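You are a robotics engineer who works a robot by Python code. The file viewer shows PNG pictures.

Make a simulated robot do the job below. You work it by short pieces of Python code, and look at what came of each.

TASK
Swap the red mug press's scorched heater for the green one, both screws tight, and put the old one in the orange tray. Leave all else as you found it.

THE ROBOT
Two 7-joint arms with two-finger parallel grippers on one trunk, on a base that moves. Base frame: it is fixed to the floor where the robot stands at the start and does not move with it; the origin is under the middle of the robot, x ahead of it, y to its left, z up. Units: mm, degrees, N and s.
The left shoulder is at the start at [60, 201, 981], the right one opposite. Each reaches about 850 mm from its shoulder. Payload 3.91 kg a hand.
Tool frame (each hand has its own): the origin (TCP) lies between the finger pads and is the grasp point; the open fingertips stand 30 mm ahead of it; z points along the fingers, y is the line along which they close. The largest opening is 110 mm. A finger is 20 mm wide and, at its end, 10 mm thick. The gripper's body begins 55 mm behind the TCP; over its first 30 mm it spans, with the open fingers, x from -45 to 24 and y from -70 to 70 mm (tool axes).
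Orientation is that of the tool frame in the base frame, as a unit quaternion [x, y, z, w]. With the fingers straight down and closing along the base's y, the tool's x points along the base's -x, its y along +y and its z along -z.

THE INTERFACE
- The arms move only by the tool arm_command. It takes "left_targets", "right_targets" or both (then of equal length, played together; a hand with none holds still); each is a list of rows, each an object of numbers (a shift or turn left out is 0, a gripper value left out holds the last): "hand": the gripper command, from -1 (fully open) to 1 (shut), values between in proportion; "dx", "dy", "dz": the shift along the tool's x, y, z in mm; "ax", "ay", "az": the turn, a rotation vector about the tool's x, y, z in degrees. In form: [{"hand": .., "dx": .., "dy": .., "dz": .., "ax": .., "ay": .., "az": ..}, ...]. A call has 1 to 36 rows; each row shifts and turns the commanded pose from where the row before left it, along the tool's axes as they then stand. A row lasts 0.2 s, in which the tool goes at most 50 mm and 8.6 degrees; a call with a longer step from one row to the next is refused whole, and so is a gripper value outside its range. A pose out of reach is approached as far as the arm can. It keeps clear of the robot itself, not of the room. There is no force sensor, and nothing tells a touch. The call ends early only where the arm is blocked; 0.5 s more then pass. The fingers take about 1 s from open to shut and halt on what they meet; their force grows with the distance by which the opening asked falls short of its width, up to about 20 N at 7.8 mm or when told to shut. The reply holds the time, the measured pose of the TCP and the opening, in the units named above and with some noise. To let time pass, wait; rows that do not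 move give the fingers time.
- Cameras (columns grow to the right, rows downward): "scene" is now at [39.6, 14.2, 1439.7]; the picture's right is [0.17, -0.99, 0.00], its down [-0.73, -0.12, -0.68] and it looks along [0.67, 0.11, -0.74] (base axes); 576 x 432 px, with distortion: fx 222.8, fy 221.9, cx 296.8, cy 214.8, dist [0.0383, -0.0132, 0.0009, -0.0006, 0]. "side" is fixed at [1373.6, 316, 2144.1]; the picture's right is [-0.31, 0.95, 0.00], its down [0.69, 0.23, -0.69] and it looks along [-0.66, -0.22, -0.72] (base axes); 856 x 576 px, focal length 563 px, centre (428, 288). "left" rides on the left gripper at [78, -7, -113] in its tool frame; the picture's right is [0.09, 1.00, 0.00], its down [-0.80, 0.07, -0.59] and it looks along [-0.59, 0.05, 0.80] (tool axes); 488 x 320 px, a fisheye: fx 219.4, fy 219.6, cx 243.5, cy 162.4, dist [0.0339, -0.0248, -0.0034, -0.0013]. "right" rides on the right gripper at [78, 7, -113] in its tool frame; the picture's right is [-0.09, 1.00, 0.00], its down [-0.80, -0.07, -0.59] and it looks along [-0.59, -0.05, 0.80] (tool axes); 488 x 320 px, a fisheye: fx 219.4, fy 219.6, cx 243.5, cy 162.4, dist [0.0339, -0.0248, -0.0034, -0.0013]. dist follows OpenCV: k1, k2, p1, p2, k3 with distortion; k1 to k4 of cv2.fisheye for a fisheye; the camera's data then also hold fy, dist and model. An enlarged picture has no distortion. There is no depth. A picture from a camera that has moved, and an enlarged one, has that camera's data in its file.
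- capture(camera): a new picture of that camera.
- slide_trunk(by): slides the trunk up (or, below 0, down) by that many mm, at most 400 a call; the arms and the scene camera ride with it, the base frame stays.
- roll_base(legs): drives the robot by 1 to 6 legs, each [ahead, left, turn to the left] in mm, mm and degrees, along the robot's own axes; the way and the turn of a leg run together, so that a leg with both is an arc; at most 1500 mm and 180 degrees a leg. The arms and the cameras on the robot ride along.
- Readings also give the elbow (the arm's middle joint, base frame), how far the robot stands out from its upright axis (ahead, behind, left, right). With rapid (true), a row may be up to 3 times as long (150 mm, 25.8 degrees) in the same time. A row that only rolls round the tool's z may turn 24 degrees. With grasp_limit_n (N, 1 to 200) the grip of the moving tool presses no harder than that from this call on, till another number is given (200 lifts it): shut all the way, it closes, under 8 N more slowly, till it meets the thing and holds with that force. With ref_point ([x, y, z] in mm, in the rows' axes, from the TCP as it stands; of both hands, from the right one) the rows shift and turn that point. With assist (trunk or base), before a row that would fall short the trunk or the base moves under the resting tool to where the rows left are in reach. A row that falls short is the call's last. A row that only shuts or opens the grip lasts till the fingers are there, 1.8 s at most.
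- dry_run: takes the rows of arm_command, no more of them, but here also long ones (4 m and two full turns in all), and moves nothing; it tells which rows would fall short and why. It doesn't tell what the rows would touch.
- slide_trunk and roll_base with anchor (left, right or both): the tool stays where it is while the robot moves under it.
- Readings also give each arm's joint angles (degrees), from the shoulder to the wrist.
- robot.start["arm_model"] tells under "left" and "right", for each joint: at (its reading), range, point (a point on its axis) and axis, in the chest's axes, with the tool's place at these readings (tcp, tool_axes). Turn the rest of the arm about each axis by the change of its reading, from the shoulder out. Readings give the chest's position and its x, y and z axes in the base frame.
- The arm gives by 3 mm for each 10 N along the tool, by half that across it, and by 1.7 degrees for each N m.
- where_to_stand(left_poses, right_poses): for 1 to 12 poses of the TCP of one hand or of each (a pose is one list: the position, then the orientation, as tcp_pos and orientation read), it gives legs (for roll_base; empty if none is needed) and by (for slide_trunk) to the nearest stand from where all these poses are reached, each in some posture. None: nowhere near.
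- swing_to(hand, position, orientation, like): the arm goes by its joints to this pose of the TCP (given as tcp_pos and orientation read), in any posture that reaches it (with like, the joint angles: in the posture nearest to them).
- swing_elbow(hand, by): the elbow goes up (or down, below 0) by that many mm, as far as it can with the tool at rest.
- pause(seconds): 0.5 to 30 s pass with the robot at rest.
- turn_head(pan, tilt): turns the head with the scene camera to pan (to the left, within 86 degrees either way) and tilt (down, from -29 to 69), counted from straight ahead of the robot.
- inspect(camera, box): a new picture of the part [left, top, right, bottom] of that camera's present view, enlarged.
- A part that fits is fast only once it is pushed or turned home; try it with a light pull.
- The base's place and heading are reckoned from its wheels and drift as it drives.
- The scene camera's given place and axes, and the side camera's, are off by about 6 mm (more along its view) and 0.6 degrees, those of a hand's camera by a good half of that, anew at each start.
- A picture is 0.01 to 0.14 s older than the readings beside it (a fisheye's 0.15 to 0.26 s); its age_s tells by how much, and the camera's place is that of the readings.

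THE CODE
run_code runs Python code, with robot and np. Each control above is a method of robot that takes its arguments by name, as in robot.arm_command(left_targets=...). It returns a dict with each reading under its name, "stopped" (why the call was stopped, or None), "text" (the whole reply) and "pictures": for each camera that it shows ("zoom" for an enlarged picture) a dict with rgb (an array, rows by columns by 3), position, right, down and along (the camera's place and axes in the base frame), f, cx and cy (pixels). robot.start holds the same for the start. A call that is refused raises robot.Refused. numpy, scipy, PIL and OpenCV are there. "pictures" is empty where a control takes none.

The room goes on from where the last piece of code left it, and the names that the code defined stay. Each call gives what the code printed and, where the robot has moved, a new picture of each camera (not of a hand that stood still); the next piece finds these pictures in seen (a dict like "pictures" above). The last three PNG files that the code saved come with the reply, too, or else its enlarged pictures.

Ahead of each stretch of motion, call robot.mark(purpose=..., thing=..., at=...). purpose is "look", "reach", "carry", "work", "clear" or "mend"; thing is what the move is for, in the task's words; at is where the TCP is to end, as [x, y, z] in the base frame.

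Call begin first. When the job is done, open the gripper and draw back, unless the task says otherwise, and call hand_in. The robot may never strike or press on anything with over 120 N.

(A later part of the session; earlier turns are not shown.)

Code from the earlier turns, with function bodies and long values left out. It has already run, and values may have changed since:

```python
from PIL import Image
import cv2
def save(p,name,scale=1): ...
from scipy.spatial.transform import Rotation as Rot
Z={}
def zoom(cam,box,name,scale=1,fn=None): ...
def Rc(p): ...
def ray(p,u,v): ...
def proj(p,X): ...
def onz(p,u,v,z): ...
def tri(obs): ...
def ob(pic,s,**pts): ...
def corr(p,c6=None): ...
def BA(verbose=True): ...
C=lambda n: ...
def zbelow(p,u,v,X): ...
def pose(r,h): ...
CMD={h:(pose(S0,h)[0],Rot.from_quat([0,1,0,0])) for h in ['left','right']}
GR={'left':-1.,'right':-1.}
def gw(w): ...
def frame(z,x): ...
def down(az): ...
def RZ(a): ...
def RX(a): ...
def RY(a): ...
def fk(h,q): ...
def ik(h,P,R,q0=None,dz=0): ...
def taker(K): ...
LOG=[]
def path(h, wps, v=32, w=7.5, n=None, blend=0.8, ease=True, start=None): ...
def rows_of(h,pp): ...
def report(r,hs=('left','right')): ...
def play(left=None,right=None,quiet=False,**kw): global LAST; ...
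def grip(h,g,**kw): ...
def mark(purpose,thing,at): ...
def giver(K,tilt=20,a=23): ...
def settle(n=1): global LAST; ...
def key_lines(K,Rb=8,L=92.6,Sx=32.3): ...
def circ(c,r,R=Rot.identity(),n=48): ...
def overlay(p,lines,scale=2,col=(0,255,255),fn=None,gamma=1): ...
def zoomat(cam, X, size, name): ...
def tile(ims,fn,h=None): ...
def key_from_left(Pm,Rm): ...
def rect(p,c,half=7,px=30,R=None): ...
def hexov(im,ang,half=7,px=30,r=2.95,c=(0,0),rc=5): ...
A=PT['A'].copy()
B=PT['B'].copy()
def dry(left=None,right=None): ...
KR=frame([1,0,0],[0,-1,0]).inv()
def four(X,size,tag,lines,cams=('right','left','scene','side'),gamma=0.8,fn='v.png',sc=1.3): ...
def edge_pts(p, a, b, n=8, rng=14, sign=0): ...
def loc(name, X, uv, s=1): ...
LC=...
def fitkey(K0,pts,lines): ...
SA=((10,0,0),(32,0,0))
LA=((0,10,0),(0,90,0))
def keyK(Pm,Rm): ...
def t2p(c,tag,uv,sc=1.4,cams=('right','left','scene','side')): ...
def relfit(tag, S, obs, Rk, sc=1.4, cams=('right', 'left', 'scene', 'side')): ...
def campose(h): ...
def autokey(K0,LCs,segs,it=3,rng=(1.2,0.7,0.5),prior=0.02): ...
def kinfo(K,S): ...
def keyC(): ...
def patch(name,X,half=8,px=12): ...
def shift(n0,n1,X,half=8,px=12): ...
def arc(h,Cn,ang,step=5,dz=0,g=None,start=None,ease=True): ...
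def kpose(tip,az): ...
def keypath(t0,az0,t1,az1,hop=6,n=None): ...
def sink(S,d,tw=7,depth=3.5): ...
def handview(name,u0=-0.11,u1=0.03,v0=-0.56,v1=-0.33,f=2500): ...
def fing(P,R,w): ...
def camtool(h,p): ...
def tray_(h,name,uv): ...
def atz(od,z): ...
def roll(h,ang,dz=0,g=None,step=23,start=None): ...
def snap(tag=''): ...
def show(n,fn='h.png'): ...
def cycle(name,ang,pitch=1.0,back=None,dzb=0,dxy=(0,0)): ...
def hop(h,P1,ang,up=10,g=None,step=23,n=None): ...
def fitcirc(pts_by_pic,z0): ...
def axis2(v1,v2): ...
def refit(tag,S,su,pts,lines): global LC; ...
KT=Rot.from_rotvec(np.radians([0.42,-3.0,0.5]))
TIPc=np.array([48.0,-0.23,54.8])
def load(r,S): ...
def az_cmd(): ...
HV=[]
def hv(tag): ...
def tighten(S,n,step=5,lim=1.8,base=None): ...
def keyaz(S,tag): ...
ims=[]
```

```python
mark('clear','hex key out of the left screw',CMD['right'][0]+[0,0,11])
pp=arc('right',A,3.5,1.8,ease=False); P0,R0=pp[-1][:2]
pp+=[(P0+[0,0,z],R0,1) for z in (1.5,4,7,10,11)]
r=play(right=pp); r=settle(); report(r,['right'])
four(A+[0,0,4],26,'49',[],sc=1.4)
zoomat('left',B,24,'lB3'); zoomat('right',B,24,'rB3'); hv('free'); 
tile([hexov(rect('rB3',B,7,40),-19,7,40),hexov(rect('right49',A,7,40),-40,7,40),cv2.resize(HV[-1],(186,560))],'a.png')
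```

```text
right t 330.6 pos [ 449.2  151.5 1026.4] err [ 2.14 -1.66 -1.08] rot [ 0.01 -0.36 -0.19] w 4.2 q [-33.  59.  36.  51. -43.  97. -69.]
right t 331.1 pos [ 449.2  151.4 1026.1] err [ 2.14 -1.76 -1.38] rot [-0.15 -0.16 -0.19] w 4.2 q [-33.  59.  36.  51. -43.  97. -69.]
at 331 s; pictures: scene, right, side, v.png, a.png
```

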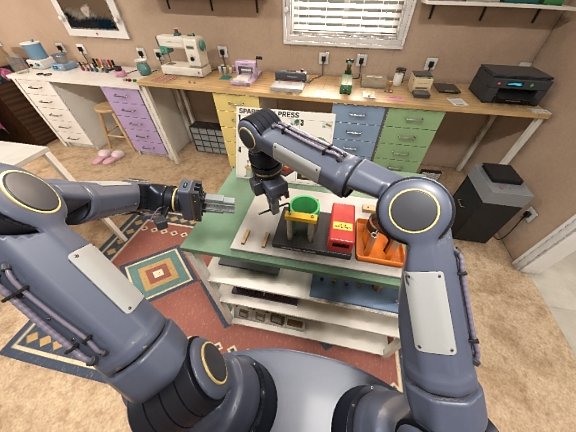

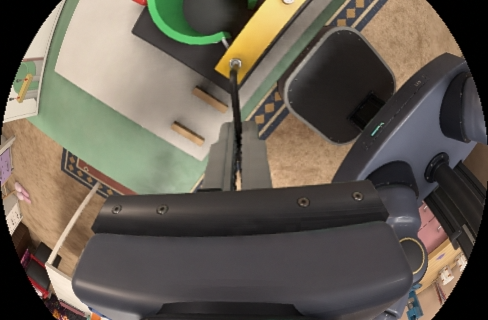

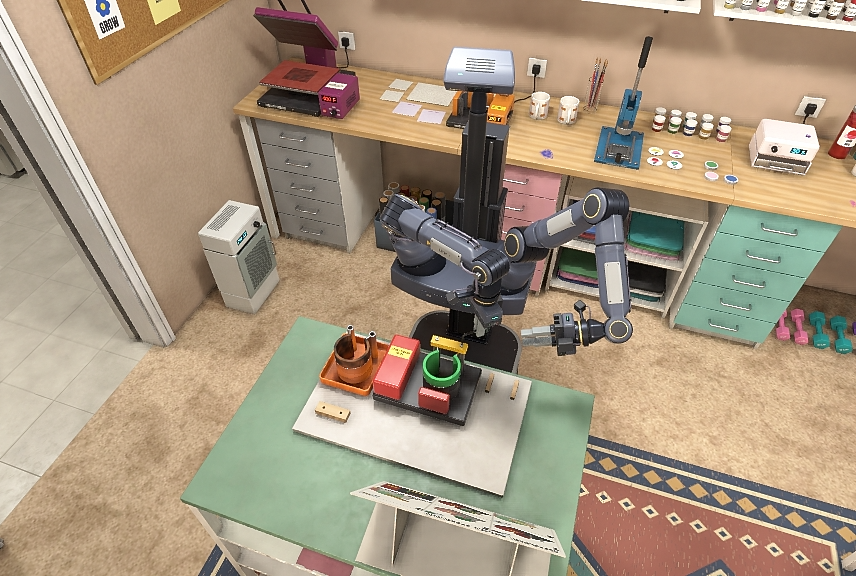

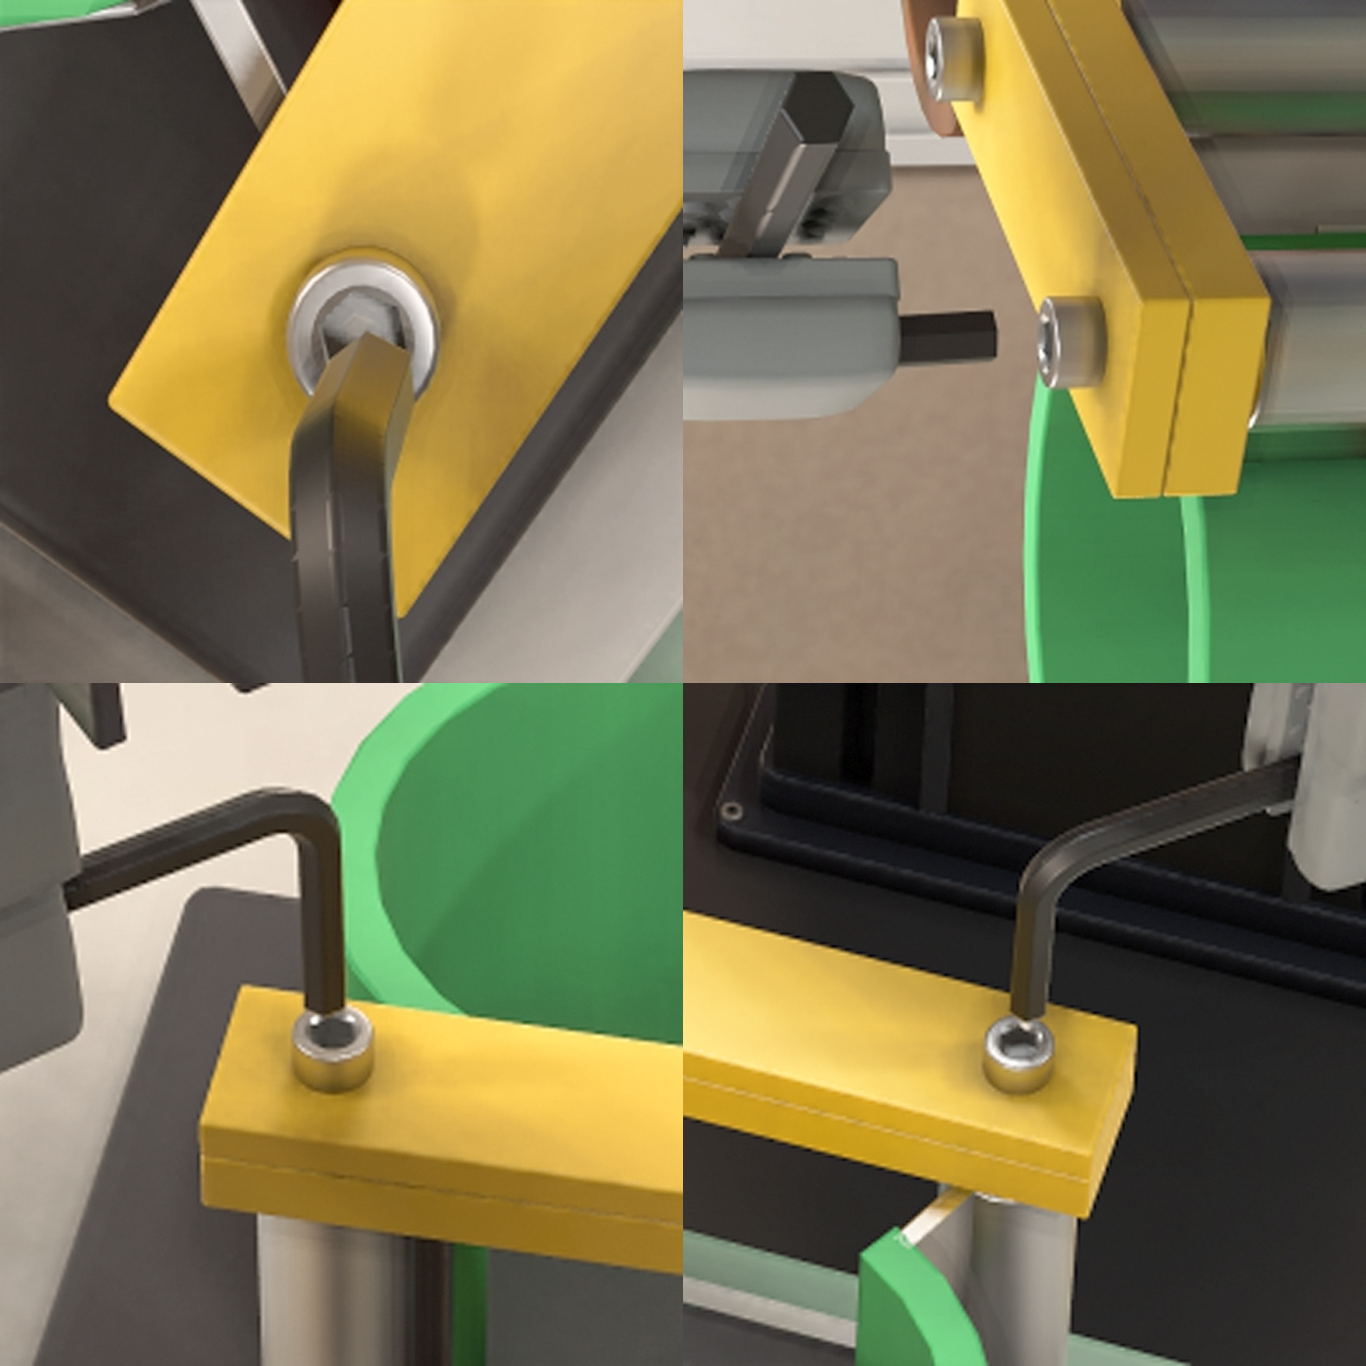

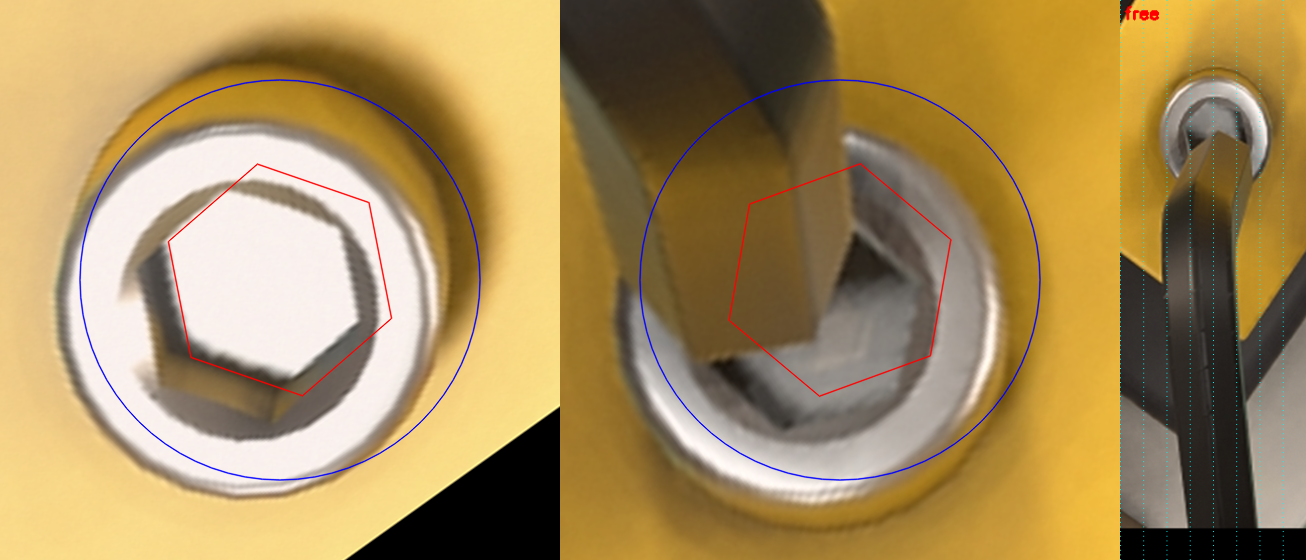

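```python
import inspect as _i
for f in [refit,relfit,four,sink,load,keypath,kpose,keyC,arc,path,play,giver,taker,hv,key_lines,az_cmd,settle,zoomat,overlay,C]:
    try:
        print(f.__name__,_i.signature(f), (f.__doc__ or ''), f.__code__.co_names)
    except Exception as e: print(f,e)
print(TIPc,KT.as_rotvec(degrees=True),KR.as_rotvec(degrees=True),SA,LA,list(HV.keys()))
print(CMD['right'][0],az_cmd(),CMD['left'][0],GR)
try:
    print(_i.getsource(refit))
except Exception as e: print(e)
```

```text
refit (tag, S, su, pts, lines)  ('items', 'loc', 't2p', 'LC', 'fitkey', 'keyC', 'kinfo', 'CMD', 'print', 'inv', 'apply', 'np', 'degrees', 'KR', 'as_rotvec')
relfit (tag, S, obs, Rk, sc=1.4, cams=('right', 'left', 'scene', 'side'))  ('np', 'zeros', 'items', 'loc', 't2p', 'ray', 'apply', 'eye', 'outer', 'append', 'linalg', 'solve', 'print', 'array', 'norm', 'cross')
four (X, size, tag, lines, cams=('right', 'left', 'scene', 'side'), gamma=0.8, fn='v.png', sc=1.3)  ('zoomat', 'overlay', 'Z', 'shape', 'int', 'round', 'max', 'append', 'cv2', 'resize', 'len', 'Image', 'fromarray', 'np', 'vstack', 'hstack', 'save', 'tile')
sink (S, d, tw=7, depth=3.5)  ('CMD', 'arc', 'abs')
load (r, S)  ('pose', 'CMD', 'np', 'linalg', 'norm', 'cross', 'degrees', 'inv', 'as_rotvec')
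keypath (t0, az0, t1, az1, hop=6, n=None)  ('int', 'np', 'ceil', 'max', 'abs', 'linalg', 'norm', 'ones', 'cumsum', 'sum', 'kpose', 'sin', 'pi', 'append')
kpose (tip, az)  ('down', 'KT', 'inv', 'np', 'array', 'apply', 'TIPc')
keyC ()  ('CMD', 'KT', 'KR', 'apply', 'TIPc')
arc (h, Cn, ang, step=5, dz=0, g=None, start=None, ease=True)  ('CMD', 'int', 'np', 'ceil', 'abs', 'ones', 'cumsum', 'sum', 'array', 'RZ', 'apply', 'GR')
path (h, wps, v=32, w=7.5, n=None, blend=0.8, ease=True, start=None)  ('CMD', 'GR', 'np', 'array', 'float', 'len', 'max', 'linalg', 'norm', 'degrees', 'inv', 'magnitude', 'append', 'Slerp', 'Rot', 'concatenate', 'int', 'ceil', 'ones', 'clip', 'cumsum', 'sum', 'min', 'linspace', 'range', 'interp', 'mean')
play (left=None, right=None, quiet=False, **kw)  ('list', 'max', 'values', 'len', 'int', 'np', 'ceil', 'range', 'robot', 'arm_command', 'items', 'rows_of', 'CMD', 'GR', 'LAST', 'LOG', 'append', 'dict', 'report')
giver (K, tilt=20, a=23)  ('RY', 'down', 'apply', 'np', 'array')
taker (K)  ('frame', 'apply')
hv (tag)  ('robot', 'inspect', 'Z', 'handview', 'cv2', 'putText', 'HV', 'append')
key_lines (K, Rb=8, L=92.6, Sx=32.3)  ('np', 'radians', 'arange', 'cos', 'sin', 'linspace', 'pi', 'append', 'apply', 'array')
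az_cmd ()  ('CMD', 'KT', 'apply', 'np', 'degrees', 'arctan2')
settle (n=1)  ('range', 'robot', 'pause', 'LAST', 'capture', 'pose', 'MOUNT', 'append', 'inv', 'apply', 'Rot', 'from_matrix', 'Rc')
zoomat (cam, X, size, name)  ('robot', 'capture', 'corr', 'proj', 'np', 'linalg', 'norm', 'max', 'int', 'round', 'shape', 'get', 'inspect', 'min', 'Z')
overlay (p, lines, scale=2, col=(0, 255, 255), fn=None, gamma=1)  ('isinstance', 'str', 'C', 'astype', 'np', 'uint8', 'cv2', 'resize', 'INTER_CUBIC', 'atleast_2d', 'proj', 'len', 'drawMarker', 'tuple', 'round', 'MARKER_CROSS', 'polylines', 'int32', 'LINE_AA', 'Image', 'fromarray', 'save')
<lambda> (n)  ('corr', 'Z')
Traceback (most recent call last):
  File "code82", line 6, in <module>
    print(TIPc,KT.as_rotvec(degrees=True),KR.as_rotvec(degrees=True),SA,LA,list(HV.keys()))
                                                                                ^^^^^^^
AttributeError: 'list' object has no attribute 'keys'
at 331 s; pictures: none, as the robot has not moved
```

```python
print(TIPc,KT.as_rotvec(degrees=True),KR.as_rotvec(degrees=True));print(SA,LA)
print(CMD['right'][0],az_cmd(),CMD['left'][0],GR)
import dis
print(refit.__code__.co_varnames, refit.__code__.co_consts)
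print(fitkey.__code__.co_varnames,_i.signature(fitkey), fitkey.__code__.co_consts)
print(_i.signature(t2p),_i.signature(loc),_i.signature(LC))
print([k for k in Z.keys()][-16:])
print(A,B)
dis.dis(refit)
```

```text
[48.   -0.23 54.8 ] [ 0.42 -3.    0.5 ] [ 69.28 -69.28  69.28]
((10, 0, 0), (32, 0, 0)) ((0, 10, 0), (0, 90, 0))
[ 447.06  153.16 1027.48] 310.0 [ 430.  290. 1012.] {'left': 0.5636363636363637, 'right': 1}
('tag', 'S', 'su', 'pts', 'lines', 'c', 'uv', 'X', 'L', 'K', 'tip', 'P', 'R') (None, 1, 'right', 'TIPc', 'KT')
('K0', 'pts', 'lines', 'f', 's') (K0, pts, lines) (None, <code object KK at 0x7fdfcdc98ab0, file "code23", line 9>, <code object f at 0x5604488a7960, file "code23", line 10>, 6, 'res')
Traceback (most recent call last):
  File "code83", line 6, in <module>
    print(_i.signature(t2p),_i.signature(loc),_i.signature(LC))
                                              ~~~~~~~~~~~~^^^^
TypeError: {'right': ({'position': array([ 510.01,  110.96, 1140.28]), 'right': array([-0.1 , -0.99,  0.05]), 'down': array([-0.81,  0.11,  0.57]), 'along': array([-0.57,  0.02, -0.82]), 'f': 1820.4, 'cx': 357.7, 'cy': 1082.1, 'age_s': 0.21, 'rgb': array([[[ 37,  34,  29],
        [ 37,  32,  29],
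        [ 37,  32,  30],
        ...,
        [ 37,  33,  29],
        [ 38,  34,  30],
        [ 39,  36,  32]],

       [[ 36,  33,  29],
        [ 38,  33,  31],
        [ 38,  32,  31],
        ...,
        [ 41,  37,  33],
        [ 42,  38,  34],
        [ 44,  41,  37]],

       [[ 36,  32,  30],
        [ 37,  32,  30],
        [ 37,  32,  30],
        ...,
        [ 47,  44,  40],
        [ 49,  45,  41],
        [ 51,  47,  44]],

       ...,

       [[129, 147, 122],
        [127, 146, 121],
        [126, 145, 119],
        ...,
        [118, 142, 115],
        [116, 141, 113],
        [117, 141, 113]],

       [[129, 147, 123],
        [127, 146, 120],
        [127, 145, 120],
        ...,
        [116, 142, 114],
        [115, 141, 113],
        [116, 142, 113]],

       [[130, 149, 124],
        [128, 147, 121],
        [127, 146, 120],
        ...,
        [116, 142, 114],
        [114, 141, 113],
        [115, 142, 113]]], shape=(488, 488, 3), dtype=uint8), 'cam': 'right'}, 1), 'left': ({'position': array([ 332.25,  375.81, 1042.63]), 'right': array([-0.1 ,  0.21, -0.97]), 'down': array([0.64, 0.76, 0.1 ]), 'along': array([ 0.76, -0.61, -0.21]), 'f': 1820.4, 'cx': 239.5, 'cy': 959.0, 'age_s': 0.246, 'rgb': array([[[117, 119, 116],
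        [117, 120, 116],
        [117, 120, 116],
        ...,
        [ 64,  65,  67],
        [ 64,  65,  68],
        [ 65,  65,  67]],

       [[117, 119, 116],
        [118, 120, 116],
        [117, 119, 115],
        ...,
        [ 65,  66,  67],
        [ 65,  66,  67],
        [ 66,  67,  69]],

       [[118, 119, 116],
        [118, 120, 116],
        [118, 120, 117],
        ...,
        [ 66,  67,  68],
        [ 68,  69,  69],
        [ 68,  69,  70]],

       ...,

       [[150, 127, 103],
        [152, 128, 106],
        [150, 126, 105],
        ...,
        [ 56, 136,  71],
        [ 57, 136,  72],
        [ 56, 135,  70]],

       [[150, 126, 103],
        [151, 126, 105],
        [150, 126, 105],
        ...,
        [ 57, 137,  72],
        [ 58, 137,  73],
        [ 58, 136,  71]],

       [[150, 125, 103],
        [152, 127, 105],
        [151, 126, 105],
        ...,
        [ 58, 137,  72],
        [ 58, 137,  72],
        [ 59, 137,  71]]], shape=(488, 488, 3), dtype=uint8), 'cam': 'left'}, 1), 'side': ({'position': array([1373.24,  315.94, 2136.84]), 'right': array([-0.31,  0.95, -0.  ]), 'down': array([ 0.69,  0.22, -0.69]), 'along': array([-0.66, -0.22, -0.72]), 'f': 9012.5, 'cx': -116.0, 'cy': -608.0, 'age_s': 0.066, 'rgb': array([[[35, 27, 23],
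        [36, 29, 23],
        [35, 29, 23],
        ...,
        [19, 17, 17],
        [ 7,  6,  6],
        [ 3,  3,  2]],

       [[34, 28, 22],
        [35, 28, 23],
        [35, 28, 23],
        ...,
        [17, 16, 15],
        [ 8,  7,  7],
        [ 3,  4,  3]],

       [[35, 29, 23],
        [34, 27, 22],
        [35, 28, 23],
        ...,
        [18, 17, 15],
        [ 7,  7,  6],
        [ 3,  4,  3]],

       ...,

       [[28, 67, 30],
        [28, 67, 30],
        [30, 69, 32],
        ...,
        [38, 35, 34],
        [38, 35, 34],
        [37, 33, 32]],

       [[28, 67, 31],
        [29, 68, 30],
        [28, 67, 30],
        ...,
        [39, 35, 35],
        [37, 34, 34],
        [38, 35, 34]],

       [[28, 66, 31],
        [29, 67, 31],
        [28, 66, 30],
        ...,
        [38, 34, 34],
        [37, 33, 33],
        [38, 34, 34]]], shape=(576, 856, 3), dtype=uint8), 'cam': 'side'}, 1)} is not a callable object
at 331 s; pictures: none, as the robot has not moved
```

View v.png

```text
The path v.png is not an absolute path, it should start with `/`. Maybe you meant /v.png?
```

```python
import os,dis
print(os.getcwd())
print([k for k in Z.keys()][-16:])
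print(A,B)
print({k:(v[0]['cam'],v[0]['rgb'].shape,v[1]) for k,v in LC.items()})
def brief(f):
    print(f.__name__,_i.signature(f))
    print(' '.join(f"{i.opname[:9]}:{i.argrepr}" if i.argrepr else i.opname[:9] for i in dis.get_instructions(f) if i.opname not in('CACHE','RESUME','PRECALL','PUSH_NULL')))
brief(refit);brief(relfit);brief(t2p)
im=Image.open('v.png');print(im.size);im.save('v.png')
```

```text
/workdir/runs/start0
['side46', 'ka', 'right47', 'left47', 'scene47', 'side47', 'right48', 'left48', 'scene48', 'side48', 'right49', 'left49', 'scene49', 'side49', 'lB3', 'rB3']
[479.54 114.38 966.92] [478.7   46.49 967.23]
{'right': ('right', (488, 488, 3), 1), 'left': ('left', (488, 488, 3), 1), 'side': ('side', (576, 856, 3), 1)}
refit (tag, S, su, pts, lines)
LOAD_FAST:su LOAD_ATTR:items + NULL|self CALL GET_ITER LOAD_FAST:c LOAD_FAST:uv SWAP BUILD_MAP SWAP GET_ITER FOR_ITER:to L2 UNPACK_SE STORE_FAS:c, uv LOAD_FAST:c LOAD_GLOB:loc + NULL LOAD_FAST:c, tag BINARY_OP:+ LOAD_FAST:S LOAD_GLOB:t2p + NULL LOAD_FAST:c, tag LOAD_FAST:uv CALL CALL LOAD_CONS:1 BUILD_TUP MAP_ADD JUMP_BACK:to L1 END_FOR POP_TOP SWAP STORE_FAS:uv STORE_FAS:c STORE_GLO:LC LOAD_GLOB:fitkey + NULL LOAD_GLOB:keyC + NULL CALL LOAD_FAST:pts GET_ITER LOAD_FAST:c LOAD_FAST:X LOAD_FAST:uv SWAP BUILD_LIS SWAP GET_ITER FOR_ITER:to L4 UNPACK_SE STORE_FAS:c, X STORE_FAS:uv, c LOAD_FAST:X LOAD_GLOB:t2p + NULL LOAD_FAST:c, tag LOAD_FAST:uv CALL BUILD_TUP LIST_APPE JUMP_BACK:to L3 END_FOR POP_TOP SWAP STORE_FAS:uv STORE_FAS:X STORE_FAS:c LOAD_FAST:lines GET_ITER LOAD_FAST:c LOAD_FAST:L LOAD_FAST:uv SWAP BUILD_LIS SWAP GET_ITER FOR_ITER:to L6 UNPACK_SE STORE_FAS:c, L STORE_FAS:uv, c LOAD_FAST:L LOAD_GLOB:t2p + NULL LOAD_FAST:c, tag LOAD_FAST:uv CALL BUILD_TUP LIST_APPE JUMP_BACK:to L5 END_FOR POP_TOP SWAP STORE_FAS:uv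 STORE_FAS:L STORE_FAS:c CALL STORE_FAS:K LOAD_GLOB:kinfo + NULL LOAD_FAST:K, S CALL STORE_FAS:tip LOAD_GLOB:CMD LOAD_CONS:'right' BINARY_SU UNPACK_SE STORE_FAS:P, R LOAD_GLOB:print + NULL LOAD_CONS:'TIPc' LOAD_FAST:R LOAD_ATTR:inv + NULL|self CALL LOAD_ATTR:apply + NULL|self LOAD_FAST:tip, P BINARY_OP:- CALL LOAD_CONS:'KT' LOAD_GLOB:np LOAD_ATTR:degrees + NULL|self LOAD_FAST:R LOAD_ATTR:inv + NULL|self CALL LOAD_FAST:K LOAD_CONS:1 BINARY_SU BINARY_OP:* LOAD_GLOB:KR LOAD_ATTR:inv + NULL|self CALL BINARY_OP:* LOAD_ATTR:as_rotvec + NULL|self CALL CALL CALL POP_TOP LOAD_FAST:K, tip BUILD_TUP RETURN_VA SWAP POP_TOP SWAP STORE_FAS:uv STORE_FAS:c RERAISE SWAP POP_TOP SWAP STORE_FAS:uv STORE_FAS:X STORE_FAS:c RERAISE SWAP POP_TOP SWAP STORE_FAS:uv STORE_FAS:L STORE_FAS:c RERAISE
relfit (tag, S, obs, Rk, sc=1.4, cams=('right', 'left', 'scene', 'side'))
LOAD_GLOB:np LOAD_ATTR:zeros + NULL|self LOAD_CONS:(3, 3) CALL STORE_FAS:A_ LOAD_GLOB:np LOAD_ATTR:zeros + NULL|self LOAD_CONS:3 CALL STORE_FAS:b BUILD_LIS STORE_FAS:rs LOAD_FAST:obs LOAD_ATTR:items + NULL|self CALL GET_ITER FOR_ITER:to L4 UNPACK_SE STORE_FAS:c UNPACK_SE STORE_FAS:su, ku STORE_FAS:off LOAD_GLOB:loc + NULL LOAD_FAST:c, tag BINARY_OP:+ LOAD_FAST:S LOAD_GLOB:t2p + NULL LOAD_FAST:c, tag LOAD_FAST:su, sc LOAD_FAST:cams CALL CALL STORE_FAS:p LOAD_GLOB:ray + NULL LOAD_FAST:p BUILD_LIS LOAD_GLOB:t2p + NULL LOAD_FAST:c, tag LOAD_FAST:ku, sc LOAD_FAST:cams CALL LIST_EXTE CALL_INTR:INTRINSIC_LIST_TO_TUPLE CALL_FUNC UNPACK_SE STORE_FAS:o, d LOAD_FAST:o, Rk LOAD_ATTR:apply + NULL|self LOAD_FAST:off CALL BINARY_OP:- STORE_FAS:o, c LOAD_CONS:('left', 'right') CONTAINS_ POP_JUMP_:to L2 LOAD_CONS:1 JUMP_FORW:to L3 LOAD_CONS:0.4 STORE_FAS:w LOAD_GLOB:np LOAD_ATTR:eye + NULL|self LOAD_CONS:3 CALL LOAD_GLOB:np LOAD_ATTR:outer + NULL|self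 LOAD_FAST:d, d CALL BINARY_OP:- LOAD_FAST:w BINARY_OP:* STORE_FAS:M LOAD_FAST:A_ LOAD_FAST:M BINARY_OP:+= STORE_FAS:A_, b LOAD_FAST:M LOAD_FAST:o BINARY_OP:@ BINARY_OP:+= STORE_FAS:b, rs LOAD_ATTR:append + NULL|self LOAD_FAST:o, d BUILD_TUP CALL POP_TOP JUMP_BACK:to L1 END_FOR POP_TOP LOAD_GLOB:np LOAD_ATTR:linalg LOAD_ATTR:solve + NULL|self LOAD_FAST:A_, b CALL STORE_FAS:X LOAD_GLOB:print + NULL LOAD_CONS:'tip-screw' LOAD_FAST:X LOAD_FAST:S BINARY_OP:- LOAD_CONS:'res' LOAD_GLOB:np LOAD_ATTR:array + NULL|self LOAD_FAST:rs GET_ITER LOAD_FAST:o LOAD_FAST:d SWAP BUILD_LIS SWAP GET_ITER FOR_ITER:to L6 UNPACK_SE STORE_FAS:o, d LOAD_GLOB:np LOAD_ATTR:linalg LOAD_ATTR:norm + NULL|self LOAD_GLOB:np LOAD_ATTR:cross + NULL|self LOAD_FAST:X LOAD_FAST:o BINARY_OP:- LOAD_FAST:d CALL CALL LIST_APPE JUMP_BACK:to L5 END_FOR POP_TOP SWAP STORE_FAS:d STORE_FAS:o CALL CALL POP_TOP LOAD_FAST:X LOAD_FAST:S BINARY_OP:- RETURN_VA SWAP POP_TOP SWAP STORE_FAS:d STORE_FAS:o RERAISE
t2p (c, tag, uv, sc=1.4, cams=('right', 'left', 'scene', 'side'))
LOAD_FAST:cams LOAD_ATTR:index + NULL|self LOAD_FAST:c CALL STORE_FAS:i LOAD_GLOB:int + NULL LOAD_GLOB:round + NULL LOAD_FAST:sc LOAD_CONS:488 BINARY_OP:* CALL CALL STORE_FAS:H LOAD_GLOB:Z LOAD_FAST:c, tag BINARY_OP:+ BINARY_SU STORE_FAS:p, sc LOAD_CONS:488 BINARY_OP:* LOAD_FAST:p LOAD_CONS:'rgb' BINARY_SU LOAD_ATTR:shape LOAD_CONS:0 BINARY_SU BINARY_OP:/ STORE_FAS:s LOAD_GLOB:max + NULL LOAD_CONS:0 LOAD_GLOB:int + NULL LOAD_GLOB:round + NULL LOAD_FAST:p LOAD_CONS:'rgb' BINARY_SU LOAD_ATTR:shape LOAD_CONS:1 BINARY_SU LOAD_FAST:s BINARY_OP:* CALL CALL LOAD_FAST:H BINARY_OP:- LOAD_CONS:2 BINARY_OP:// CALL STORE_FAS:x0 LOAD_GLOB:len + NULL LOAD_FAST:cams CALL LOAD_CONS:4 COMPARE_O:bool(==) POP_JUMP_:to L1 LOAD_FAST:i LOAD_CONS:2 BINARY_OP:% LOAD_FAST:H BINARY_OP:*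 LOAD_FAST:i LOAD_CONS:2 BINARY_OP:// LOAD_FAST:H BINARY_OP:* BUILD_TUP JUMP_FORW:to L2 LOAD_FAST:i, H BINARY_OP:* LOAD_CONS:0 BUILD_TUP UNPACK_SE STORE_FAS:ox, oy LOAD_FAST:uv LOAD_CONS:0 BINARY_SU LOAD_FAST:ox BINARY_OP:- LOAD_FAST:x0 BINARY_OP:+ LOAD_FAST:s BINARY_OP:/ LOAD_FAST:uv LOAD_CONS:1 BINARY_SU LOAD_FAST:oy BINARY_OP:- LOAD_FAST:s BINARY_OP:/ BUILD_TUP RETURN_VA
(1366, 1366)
at 331 s; pictures: v.png
```

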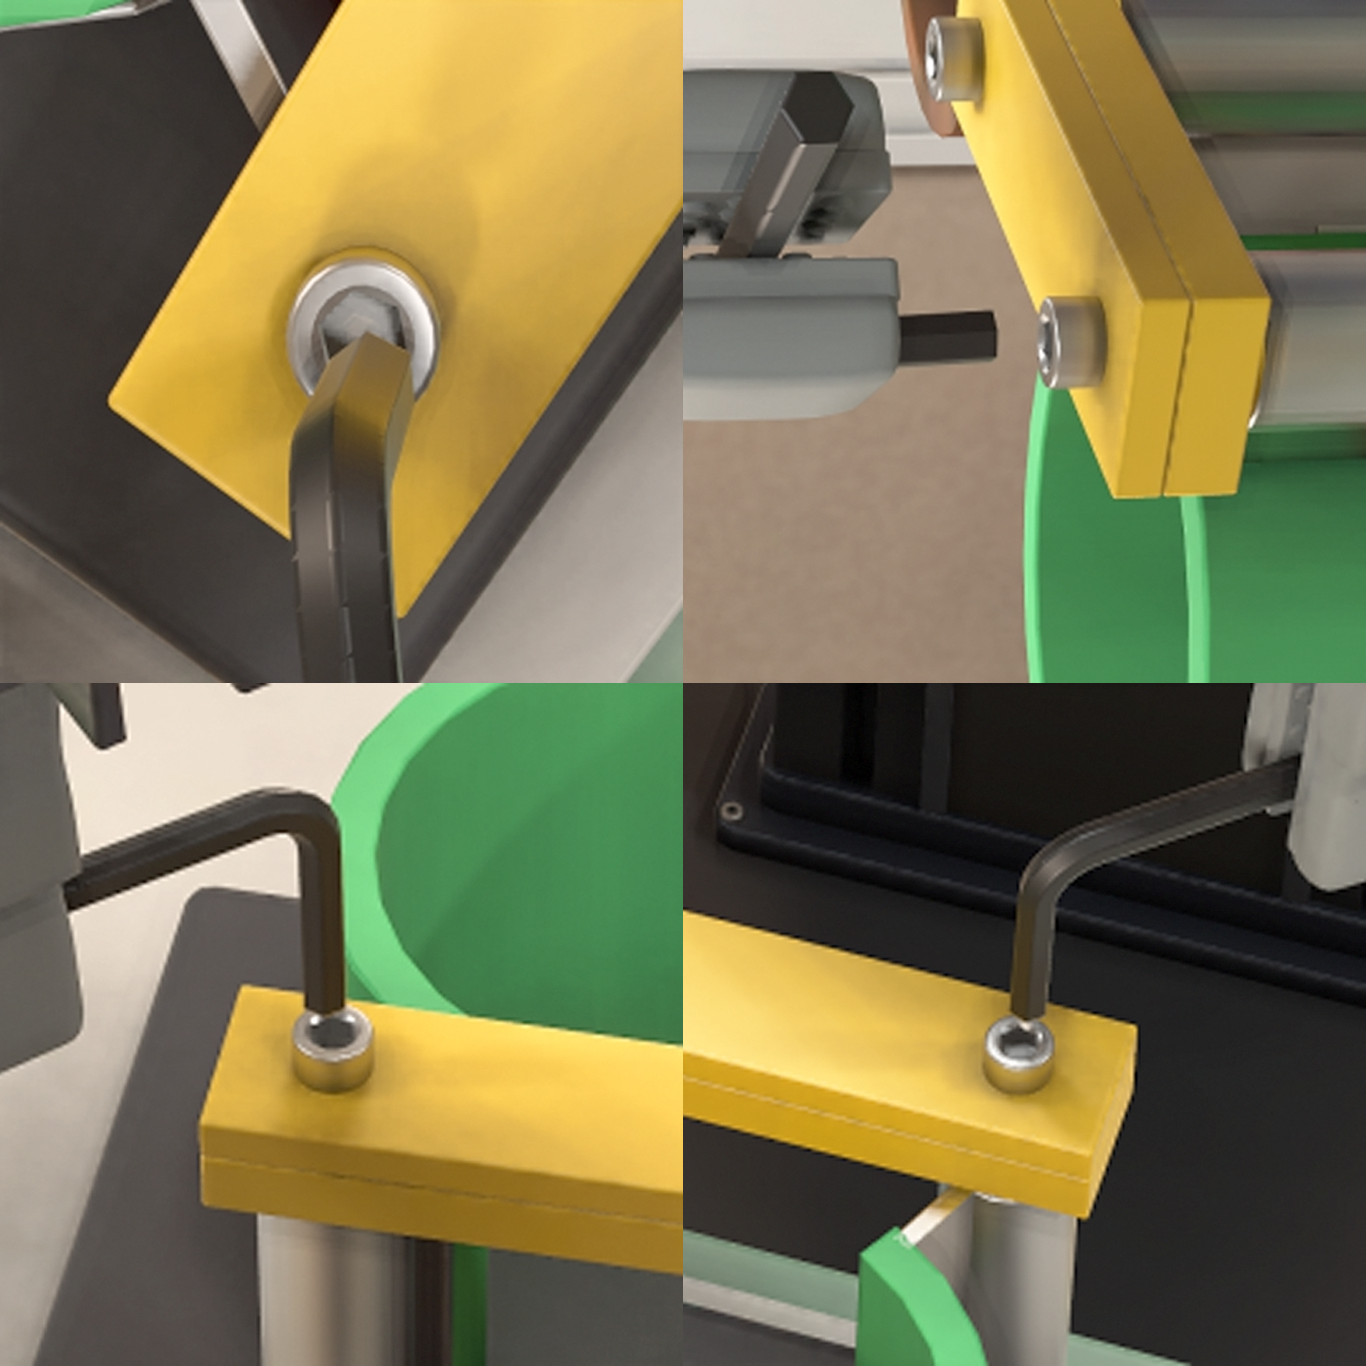

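```python
su={'right':(363,332),'left':(1047,342),'scene':(333,1033),'side':(1018,1041)}
pts=[('right',(32.3,-2.887,0),(366,331)),('left',(32.3,0,0),(996,335)),('scene',(32.3,0,0),(324,1003)),('side',(32.3,0,0),(1027,1008)),('left',(0,92.6,0),(817,107))]
lines=[('left',SA,(905,339)),('scene',SA,(319,880)),('side',SA,(1035,920)),('right',LA,(347,660)),('right',LA,(342,540)),('scene',LA,(90,884)),('scene',LA,(230,819)),('side',LA,(1280,778)),('side',LA,(1120,832))]
K,tip=refit('49',A,su,pts,lines)
P,R=CMD['right']
d=relfit('49',A,{'right':((363,332),(366,331),(0,-2.887,0)),'left':((1047,342),(996,335),(0,0,0)),'scene':((333,1033),(324,1003),(0,0,0)),'side':((1018,1041),(1027,1008),(0,0,0))},K[1])
print(R.inv().apply(A+d-P))
brief(sink);brief(load);brief(kpose);brief(keypath)
print([ (l.keys() if isinstance(l,dict) else type(l)) for l in LOG[-1:]])
```

```text
res [-0.01 -0.32 -0.5   0.03 -0.26 -0.2   0.37 -0.52 -0.13 -0.13 -0.09  0.14 -0.04  0.15 -0.2  -0.32  1.17 -0.5  -0.4  -0.    0.04 -0.  ]
tip-screw [-1.49  0.96  6.75] lean [-1.88 -0.15] az 309.9
TIPc [46.    0.58 56.3 ] KT [-1.12 -4.1   0.52]
tip-screw [-1.51  0.99  6.28] res [0.29 0.02 0.31 0.45]
[45.94  0.57 56.76]
sink (S, d, tw=7, depth=3.5)
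LOAD_GLOB:CMD LOAD_CONS:'right' BINARY_SU UNPACK_SE STORE_FAS:P0, R0 LOAD_FAST:P0, d LOAD_CONS:0 BINARY_SU LOAD_FAST:d LOAD_CONS:1 BINARY_SU LOAD_CONS:0 BUILD_LIS BINARY_OP:- STORE_FAS:P1, d LOAD_CONS:2 BINARY_SU STORE_FAS:h LOAD_FAST:P1 LOAD_CONS:0 LOAD_CONS:0 LOAD_CONS:-0.2 LOAD_FAST:h BINARY_OP:* BUILD_LIS BINARY_OP:+ LOAD_FAST:R0 LOAD_CONS:1 BUILD_TUP LOAD_FAST:P1 LOAD_CONS:0 LOAD_CONS:0 LOAD_CONS:-0.5 LOAD_FAST:h BINARY_OP:* BUILD_LIS BINARY_OP:+ LOAD_FAST:R0 LOAD_CONS:1 BUILD_TUP LOAD_FAST:P1 LOAD_CONS:0 LOAD_CONS:0 LOAD_FAST:h UNARY_NEG LOAD_CONS:0.3 BINARY_OP:- BUILD_LIS BINARY_OP:+ LOAD_FAST:R0 LOAD_CONS:1 BUILD_TUP LOAD_FAST:P1 LOAD_CONS:0 LOAD_CONS:0 LOAD_FAST:h UNARY_NEG LOAD_CONS:1.3 BINARY_OP:- BUILD_LIS BINARY_OP:+ LOAD_FAST:R0 LOAD_CONS:1 BUILD_TUP BUILD_LIS STORE_FAS:pp LOAD_FAST:pp LOAD_GLOB:arc + NULL LOAD_CONS:'right' LOAD_FAST:S, tw LOAD_GLOB:abs + NULL LOAD_FAST:tw CALL LOAD_CONS:3 BINARY_OP:/ LOAD_CONS:0.01 BINARY_OP:+ LOAD_FAST:depth LOAD_CONS:1.3 BINARY_OP:- UNARY_NEG LOAD_FAST:pp LOAD_CONS:-1 BINARY_SU LOAD_CONS:None LOAD_CONS:2 BINARY_SL LOAD_CONS:False LOAD_CONS:('dz', 'start', 'ease') CALL_KW BINARY_OP:+ RETURN_VA
load (r, S)
LOAD_GLOB:pose + NULL LOAD_FAST:r LOAD_CONS:'right' CALL UNPACK_SE STORE_FAS:P, R LOAD_GLOB:CMD LOAD_CONS:'right' BINARY_SU UNPACK_SE STORE_FAS:Pc, Rq LOAD_FAST:Pc, S BINARY_OP:- STORE_FAS:u LOAD_CONS:0 LOAD_FAST:u LOAD_CONS:2 STORE_SUB LOAD_FAST:u LOAD_GLOB:np LOAD_ATTR:linalg LOAD_ATTR:norm + NULL|self LOAD_FAST:u CALL BINARY_OP:/= STORE_FAS:u LOAD_GLOB:np LOAD_ATTR:cross + NULL|self BUILD_LIS LOAD_CONS:(0, 0, 1) LIST_EXTE LOAD_FAST:u CALL STORE_FAS:t LOAD_FAST:P, Pc BINARY_OP:- LOAD_FAST:t BINARY_OP:@ LOAD_GLOB:np LOAD_ATTR:degrees + NULL|self LOAD_FAST:R, Rq LOAD_ATTR:inv + NULL|self CALL BINARY_OP:* LOAD_ATTR:as_rotvec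 + NULL|self CALL CALL LOAD_CONS:2 BINARY_SU LOAD_FAST:r LOAD_CONS:'right_grip_width' BINARY_SU LOAD_FAST:P, Pc BINARY_OP:- LOAD_CONS:2 BINARY_SU BUILD_TUP RETURN_VA
kpose (tip, az)
LOAD_GLOB:down + NULL LOAD_FAST:az CALL LOAD_GLOB:KT LOAD_ATTR:inv + NULL|self CALL BINARY_OP:* STORE_FAS:R LOAD_GLOB:np LOAD_ATTR:array + NULL|self LOAD_FAST:tip CALL LOAD_FAST:R LOAD_ATTR:apply + NULL|self LOAD_GLOB:TIPc CALL BINARY_OP:- LOAD_FAST:R BUILD_TUP RETURN_VA
keypath (t0, az0, t1, az1, hop=6, n=None)
LOAD_FAST:n COPY TO_BOOL POP_JUMP_:to L1 POP_TOP LOAD_GLOB:int + NULL LOAD_GLOB:np LOAD_ATTR:ceil + NULL|self LOAD_GLOB:max + NULL LOAD_GLOB:abs + NULL LOAD_FAST:az1, az0 BINARY_OP:- CALL LOAD_CONS:7 BINARY_OP:/ LOAD_GLOB:np LOAD_ATTR:linalg LOAD_ATTR:norm + NULL|self LOAD_FAST:t1, t0 BINARY_OP:- CALL LOAD_CONS:18 BINARY_OP:/ CALL CALL CALL LOAD_CONS:2 BINARY_OP:+ STORE_FAS:N BUILD_LIS STORE_FAS:out LOAD_GLOB:np LOAD_ATTR:ones + NULL|self LOAD_FAST:N CALL STORE_FAS:w LOAD_CONS:0.45 COPY LOAD_FAST:w LOAD_CONS:0 STORE_SUB LOAD_FAST:w LOAD_CONS:-1 STORE_SUB LOAD_GLOB:np LOAD_ATTR:cumsum + NULL|self LOAD_FAST:w CALL LOAD_FAST:w LOAD_ATTR:sum + NULL|self CALL BINARY_OP:/ STORE_FAS:ts LOAD_FAST:ts GET_ITER FOR_ITER:to L3 STORE_FAS:t LOAD_GLOB:kpose + NULL LOAD_FAST:t0, t1 LOAD_FAST:t0 BINARY_OP:- LOAD_FAST:t BINARY_OP:* BINARY_OP:+ LOAD_CONS:0 LOAD_CONS:0 LOAD_FAST:hop LOAD_GLOB:np LOAD_ATTR:sin + NULL|self LOAD_GLOB:np LOAD_ATTR:pi LOAD_FAST:t BINARY_OP:* CALL BINARY_OP:* BUILD_LIS BINARY_OP:+ LOAD_FAST:az0, az1 LOAD_FAST:az0 BINARY_OP:- LOAD_FAST:t BINARY_OP:* BINARY_OP:+ CALL UNPACK_SE STORE_FAS:P, R LOAD_FAST:out LOAD_ATTR:append + NULL|self LOAD_FAST:P, R LOAD_CONS:1.0 BUILD_TUP CALL POP_TOP JUMP_BACK:to L2 END_FOR POP_TOP LOAD_FAST:out RETURN_VA
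[<class 'tuple'>]
at 331 s; pictures: none, as the robot has not moved
```

```python
TIPc=np.array([46.0,0.58,56.5]);KT=Rot.from_rotvec([-1.0,-4.0,0.52],degrees=True)
K=keyC();tip_now=K[0]+K[1].apply([32.3,0,0]);print(tip_now-A,az_cmd())
pp=keypath(tip_now,az_cmd(),B+[0,0,3.0],342.5)
print(len(pp),pp[-1][0])
full=pp+[(*kpose(B+[0,0,-3.5],a),1.0) for a in (340,333,326,319,312,305,298,291,285)]
print(dry(None,full))
a=robot.inspect(camera='side',box=[280,120,520,300])['pictures']['zoom']['rgb']
b=robot.capture(camera='scene')['pictures']['scene']['rgb']
Image.fromarray(a).save('a.png');Image.fromarray(cv2.resize(b,None,fx=2,fy=2,interpolation=cv2.INTER_CUBIC)).save('b.png')
```

```text
[-1.49  0.95  6.55] 309.92674127019757
7 [ 430.93   60.7  1023.38]
every row is in reach
True
at 331 s; pictures: scene, side, a.png, b.png
```

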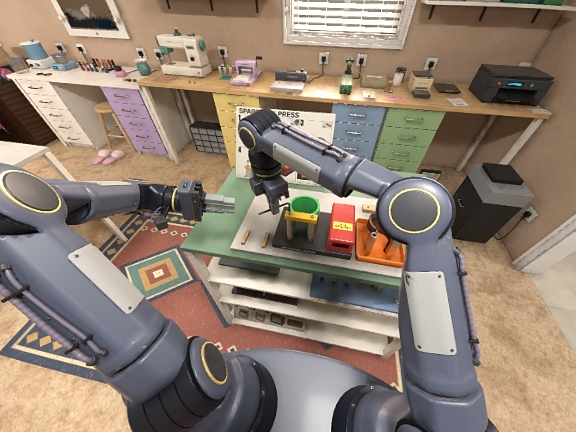

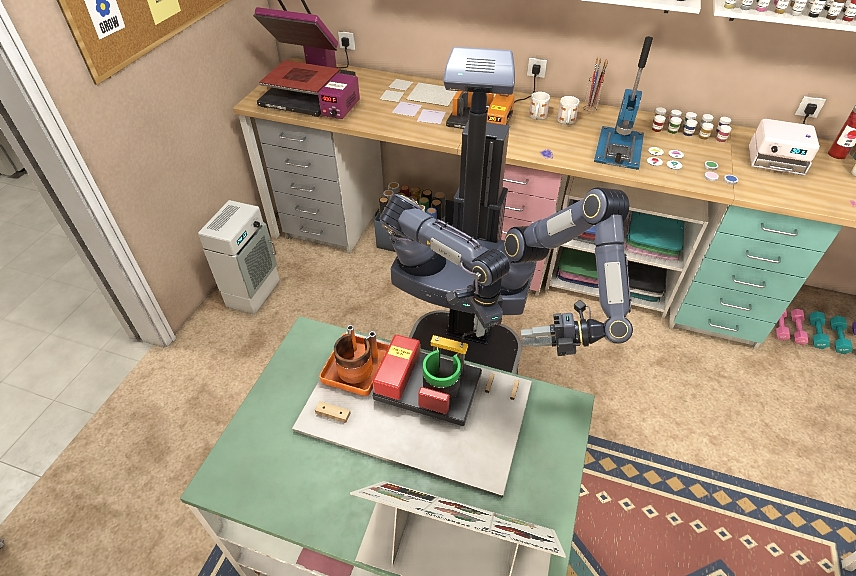

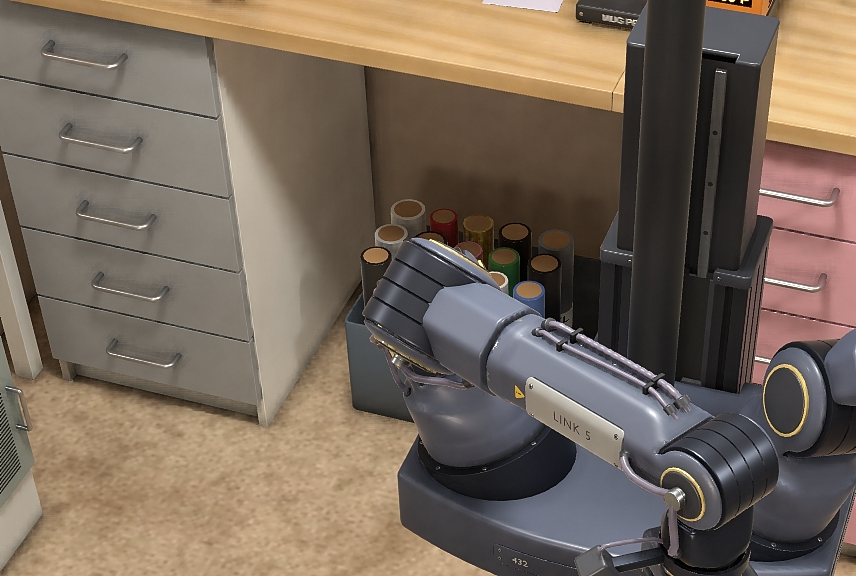

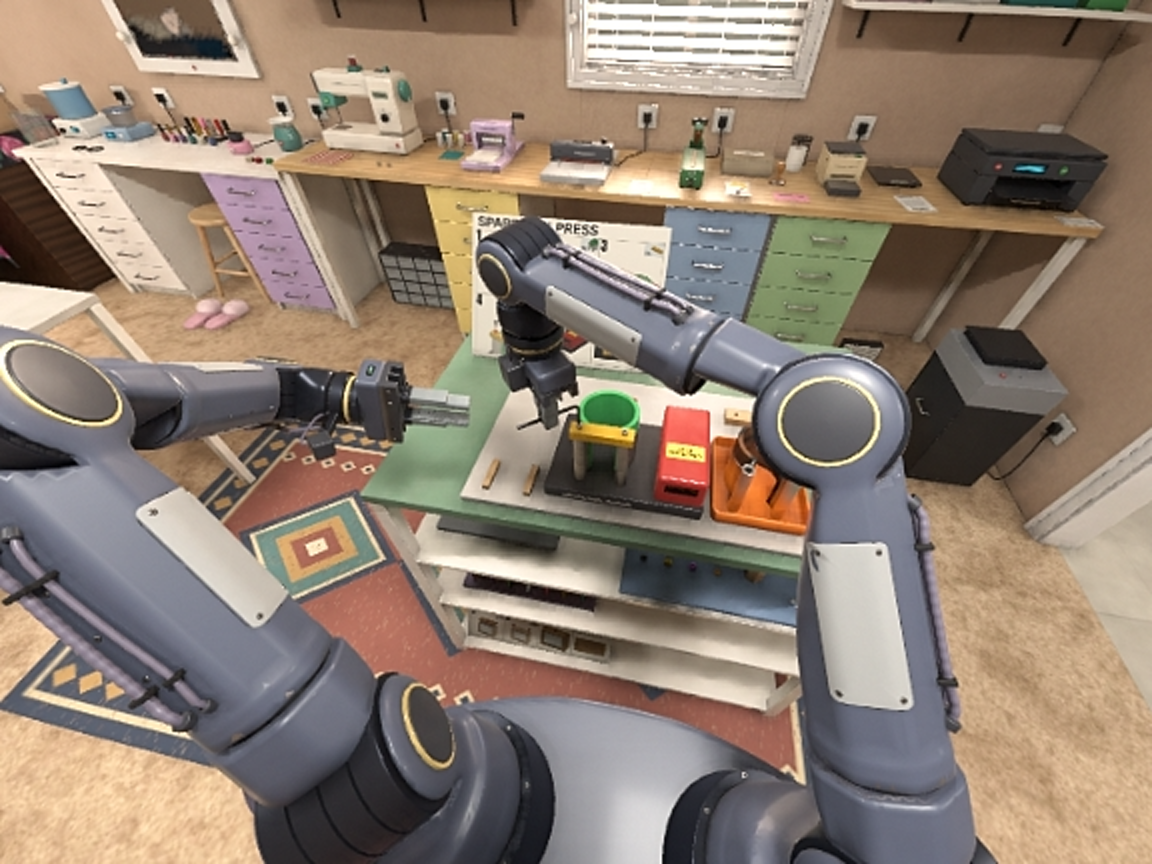

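```python
mark('carry','hex key to the right screw',pp[-1][0])
r=play(right=pp)
settle()
four(B+[0,0,4],26,'50',[],sc=1.4)
```

```text
right t 332.9 pos [ 434.8   60.8 1021.6] err [ 3.87  0.1  -1.78] rot [-0.04 -0.02 -0.06] w 4.1 q [-17.  45.  44.  76. -44.  88. -99.]
at 333 s; pictures: scene, right, side, v.png
```

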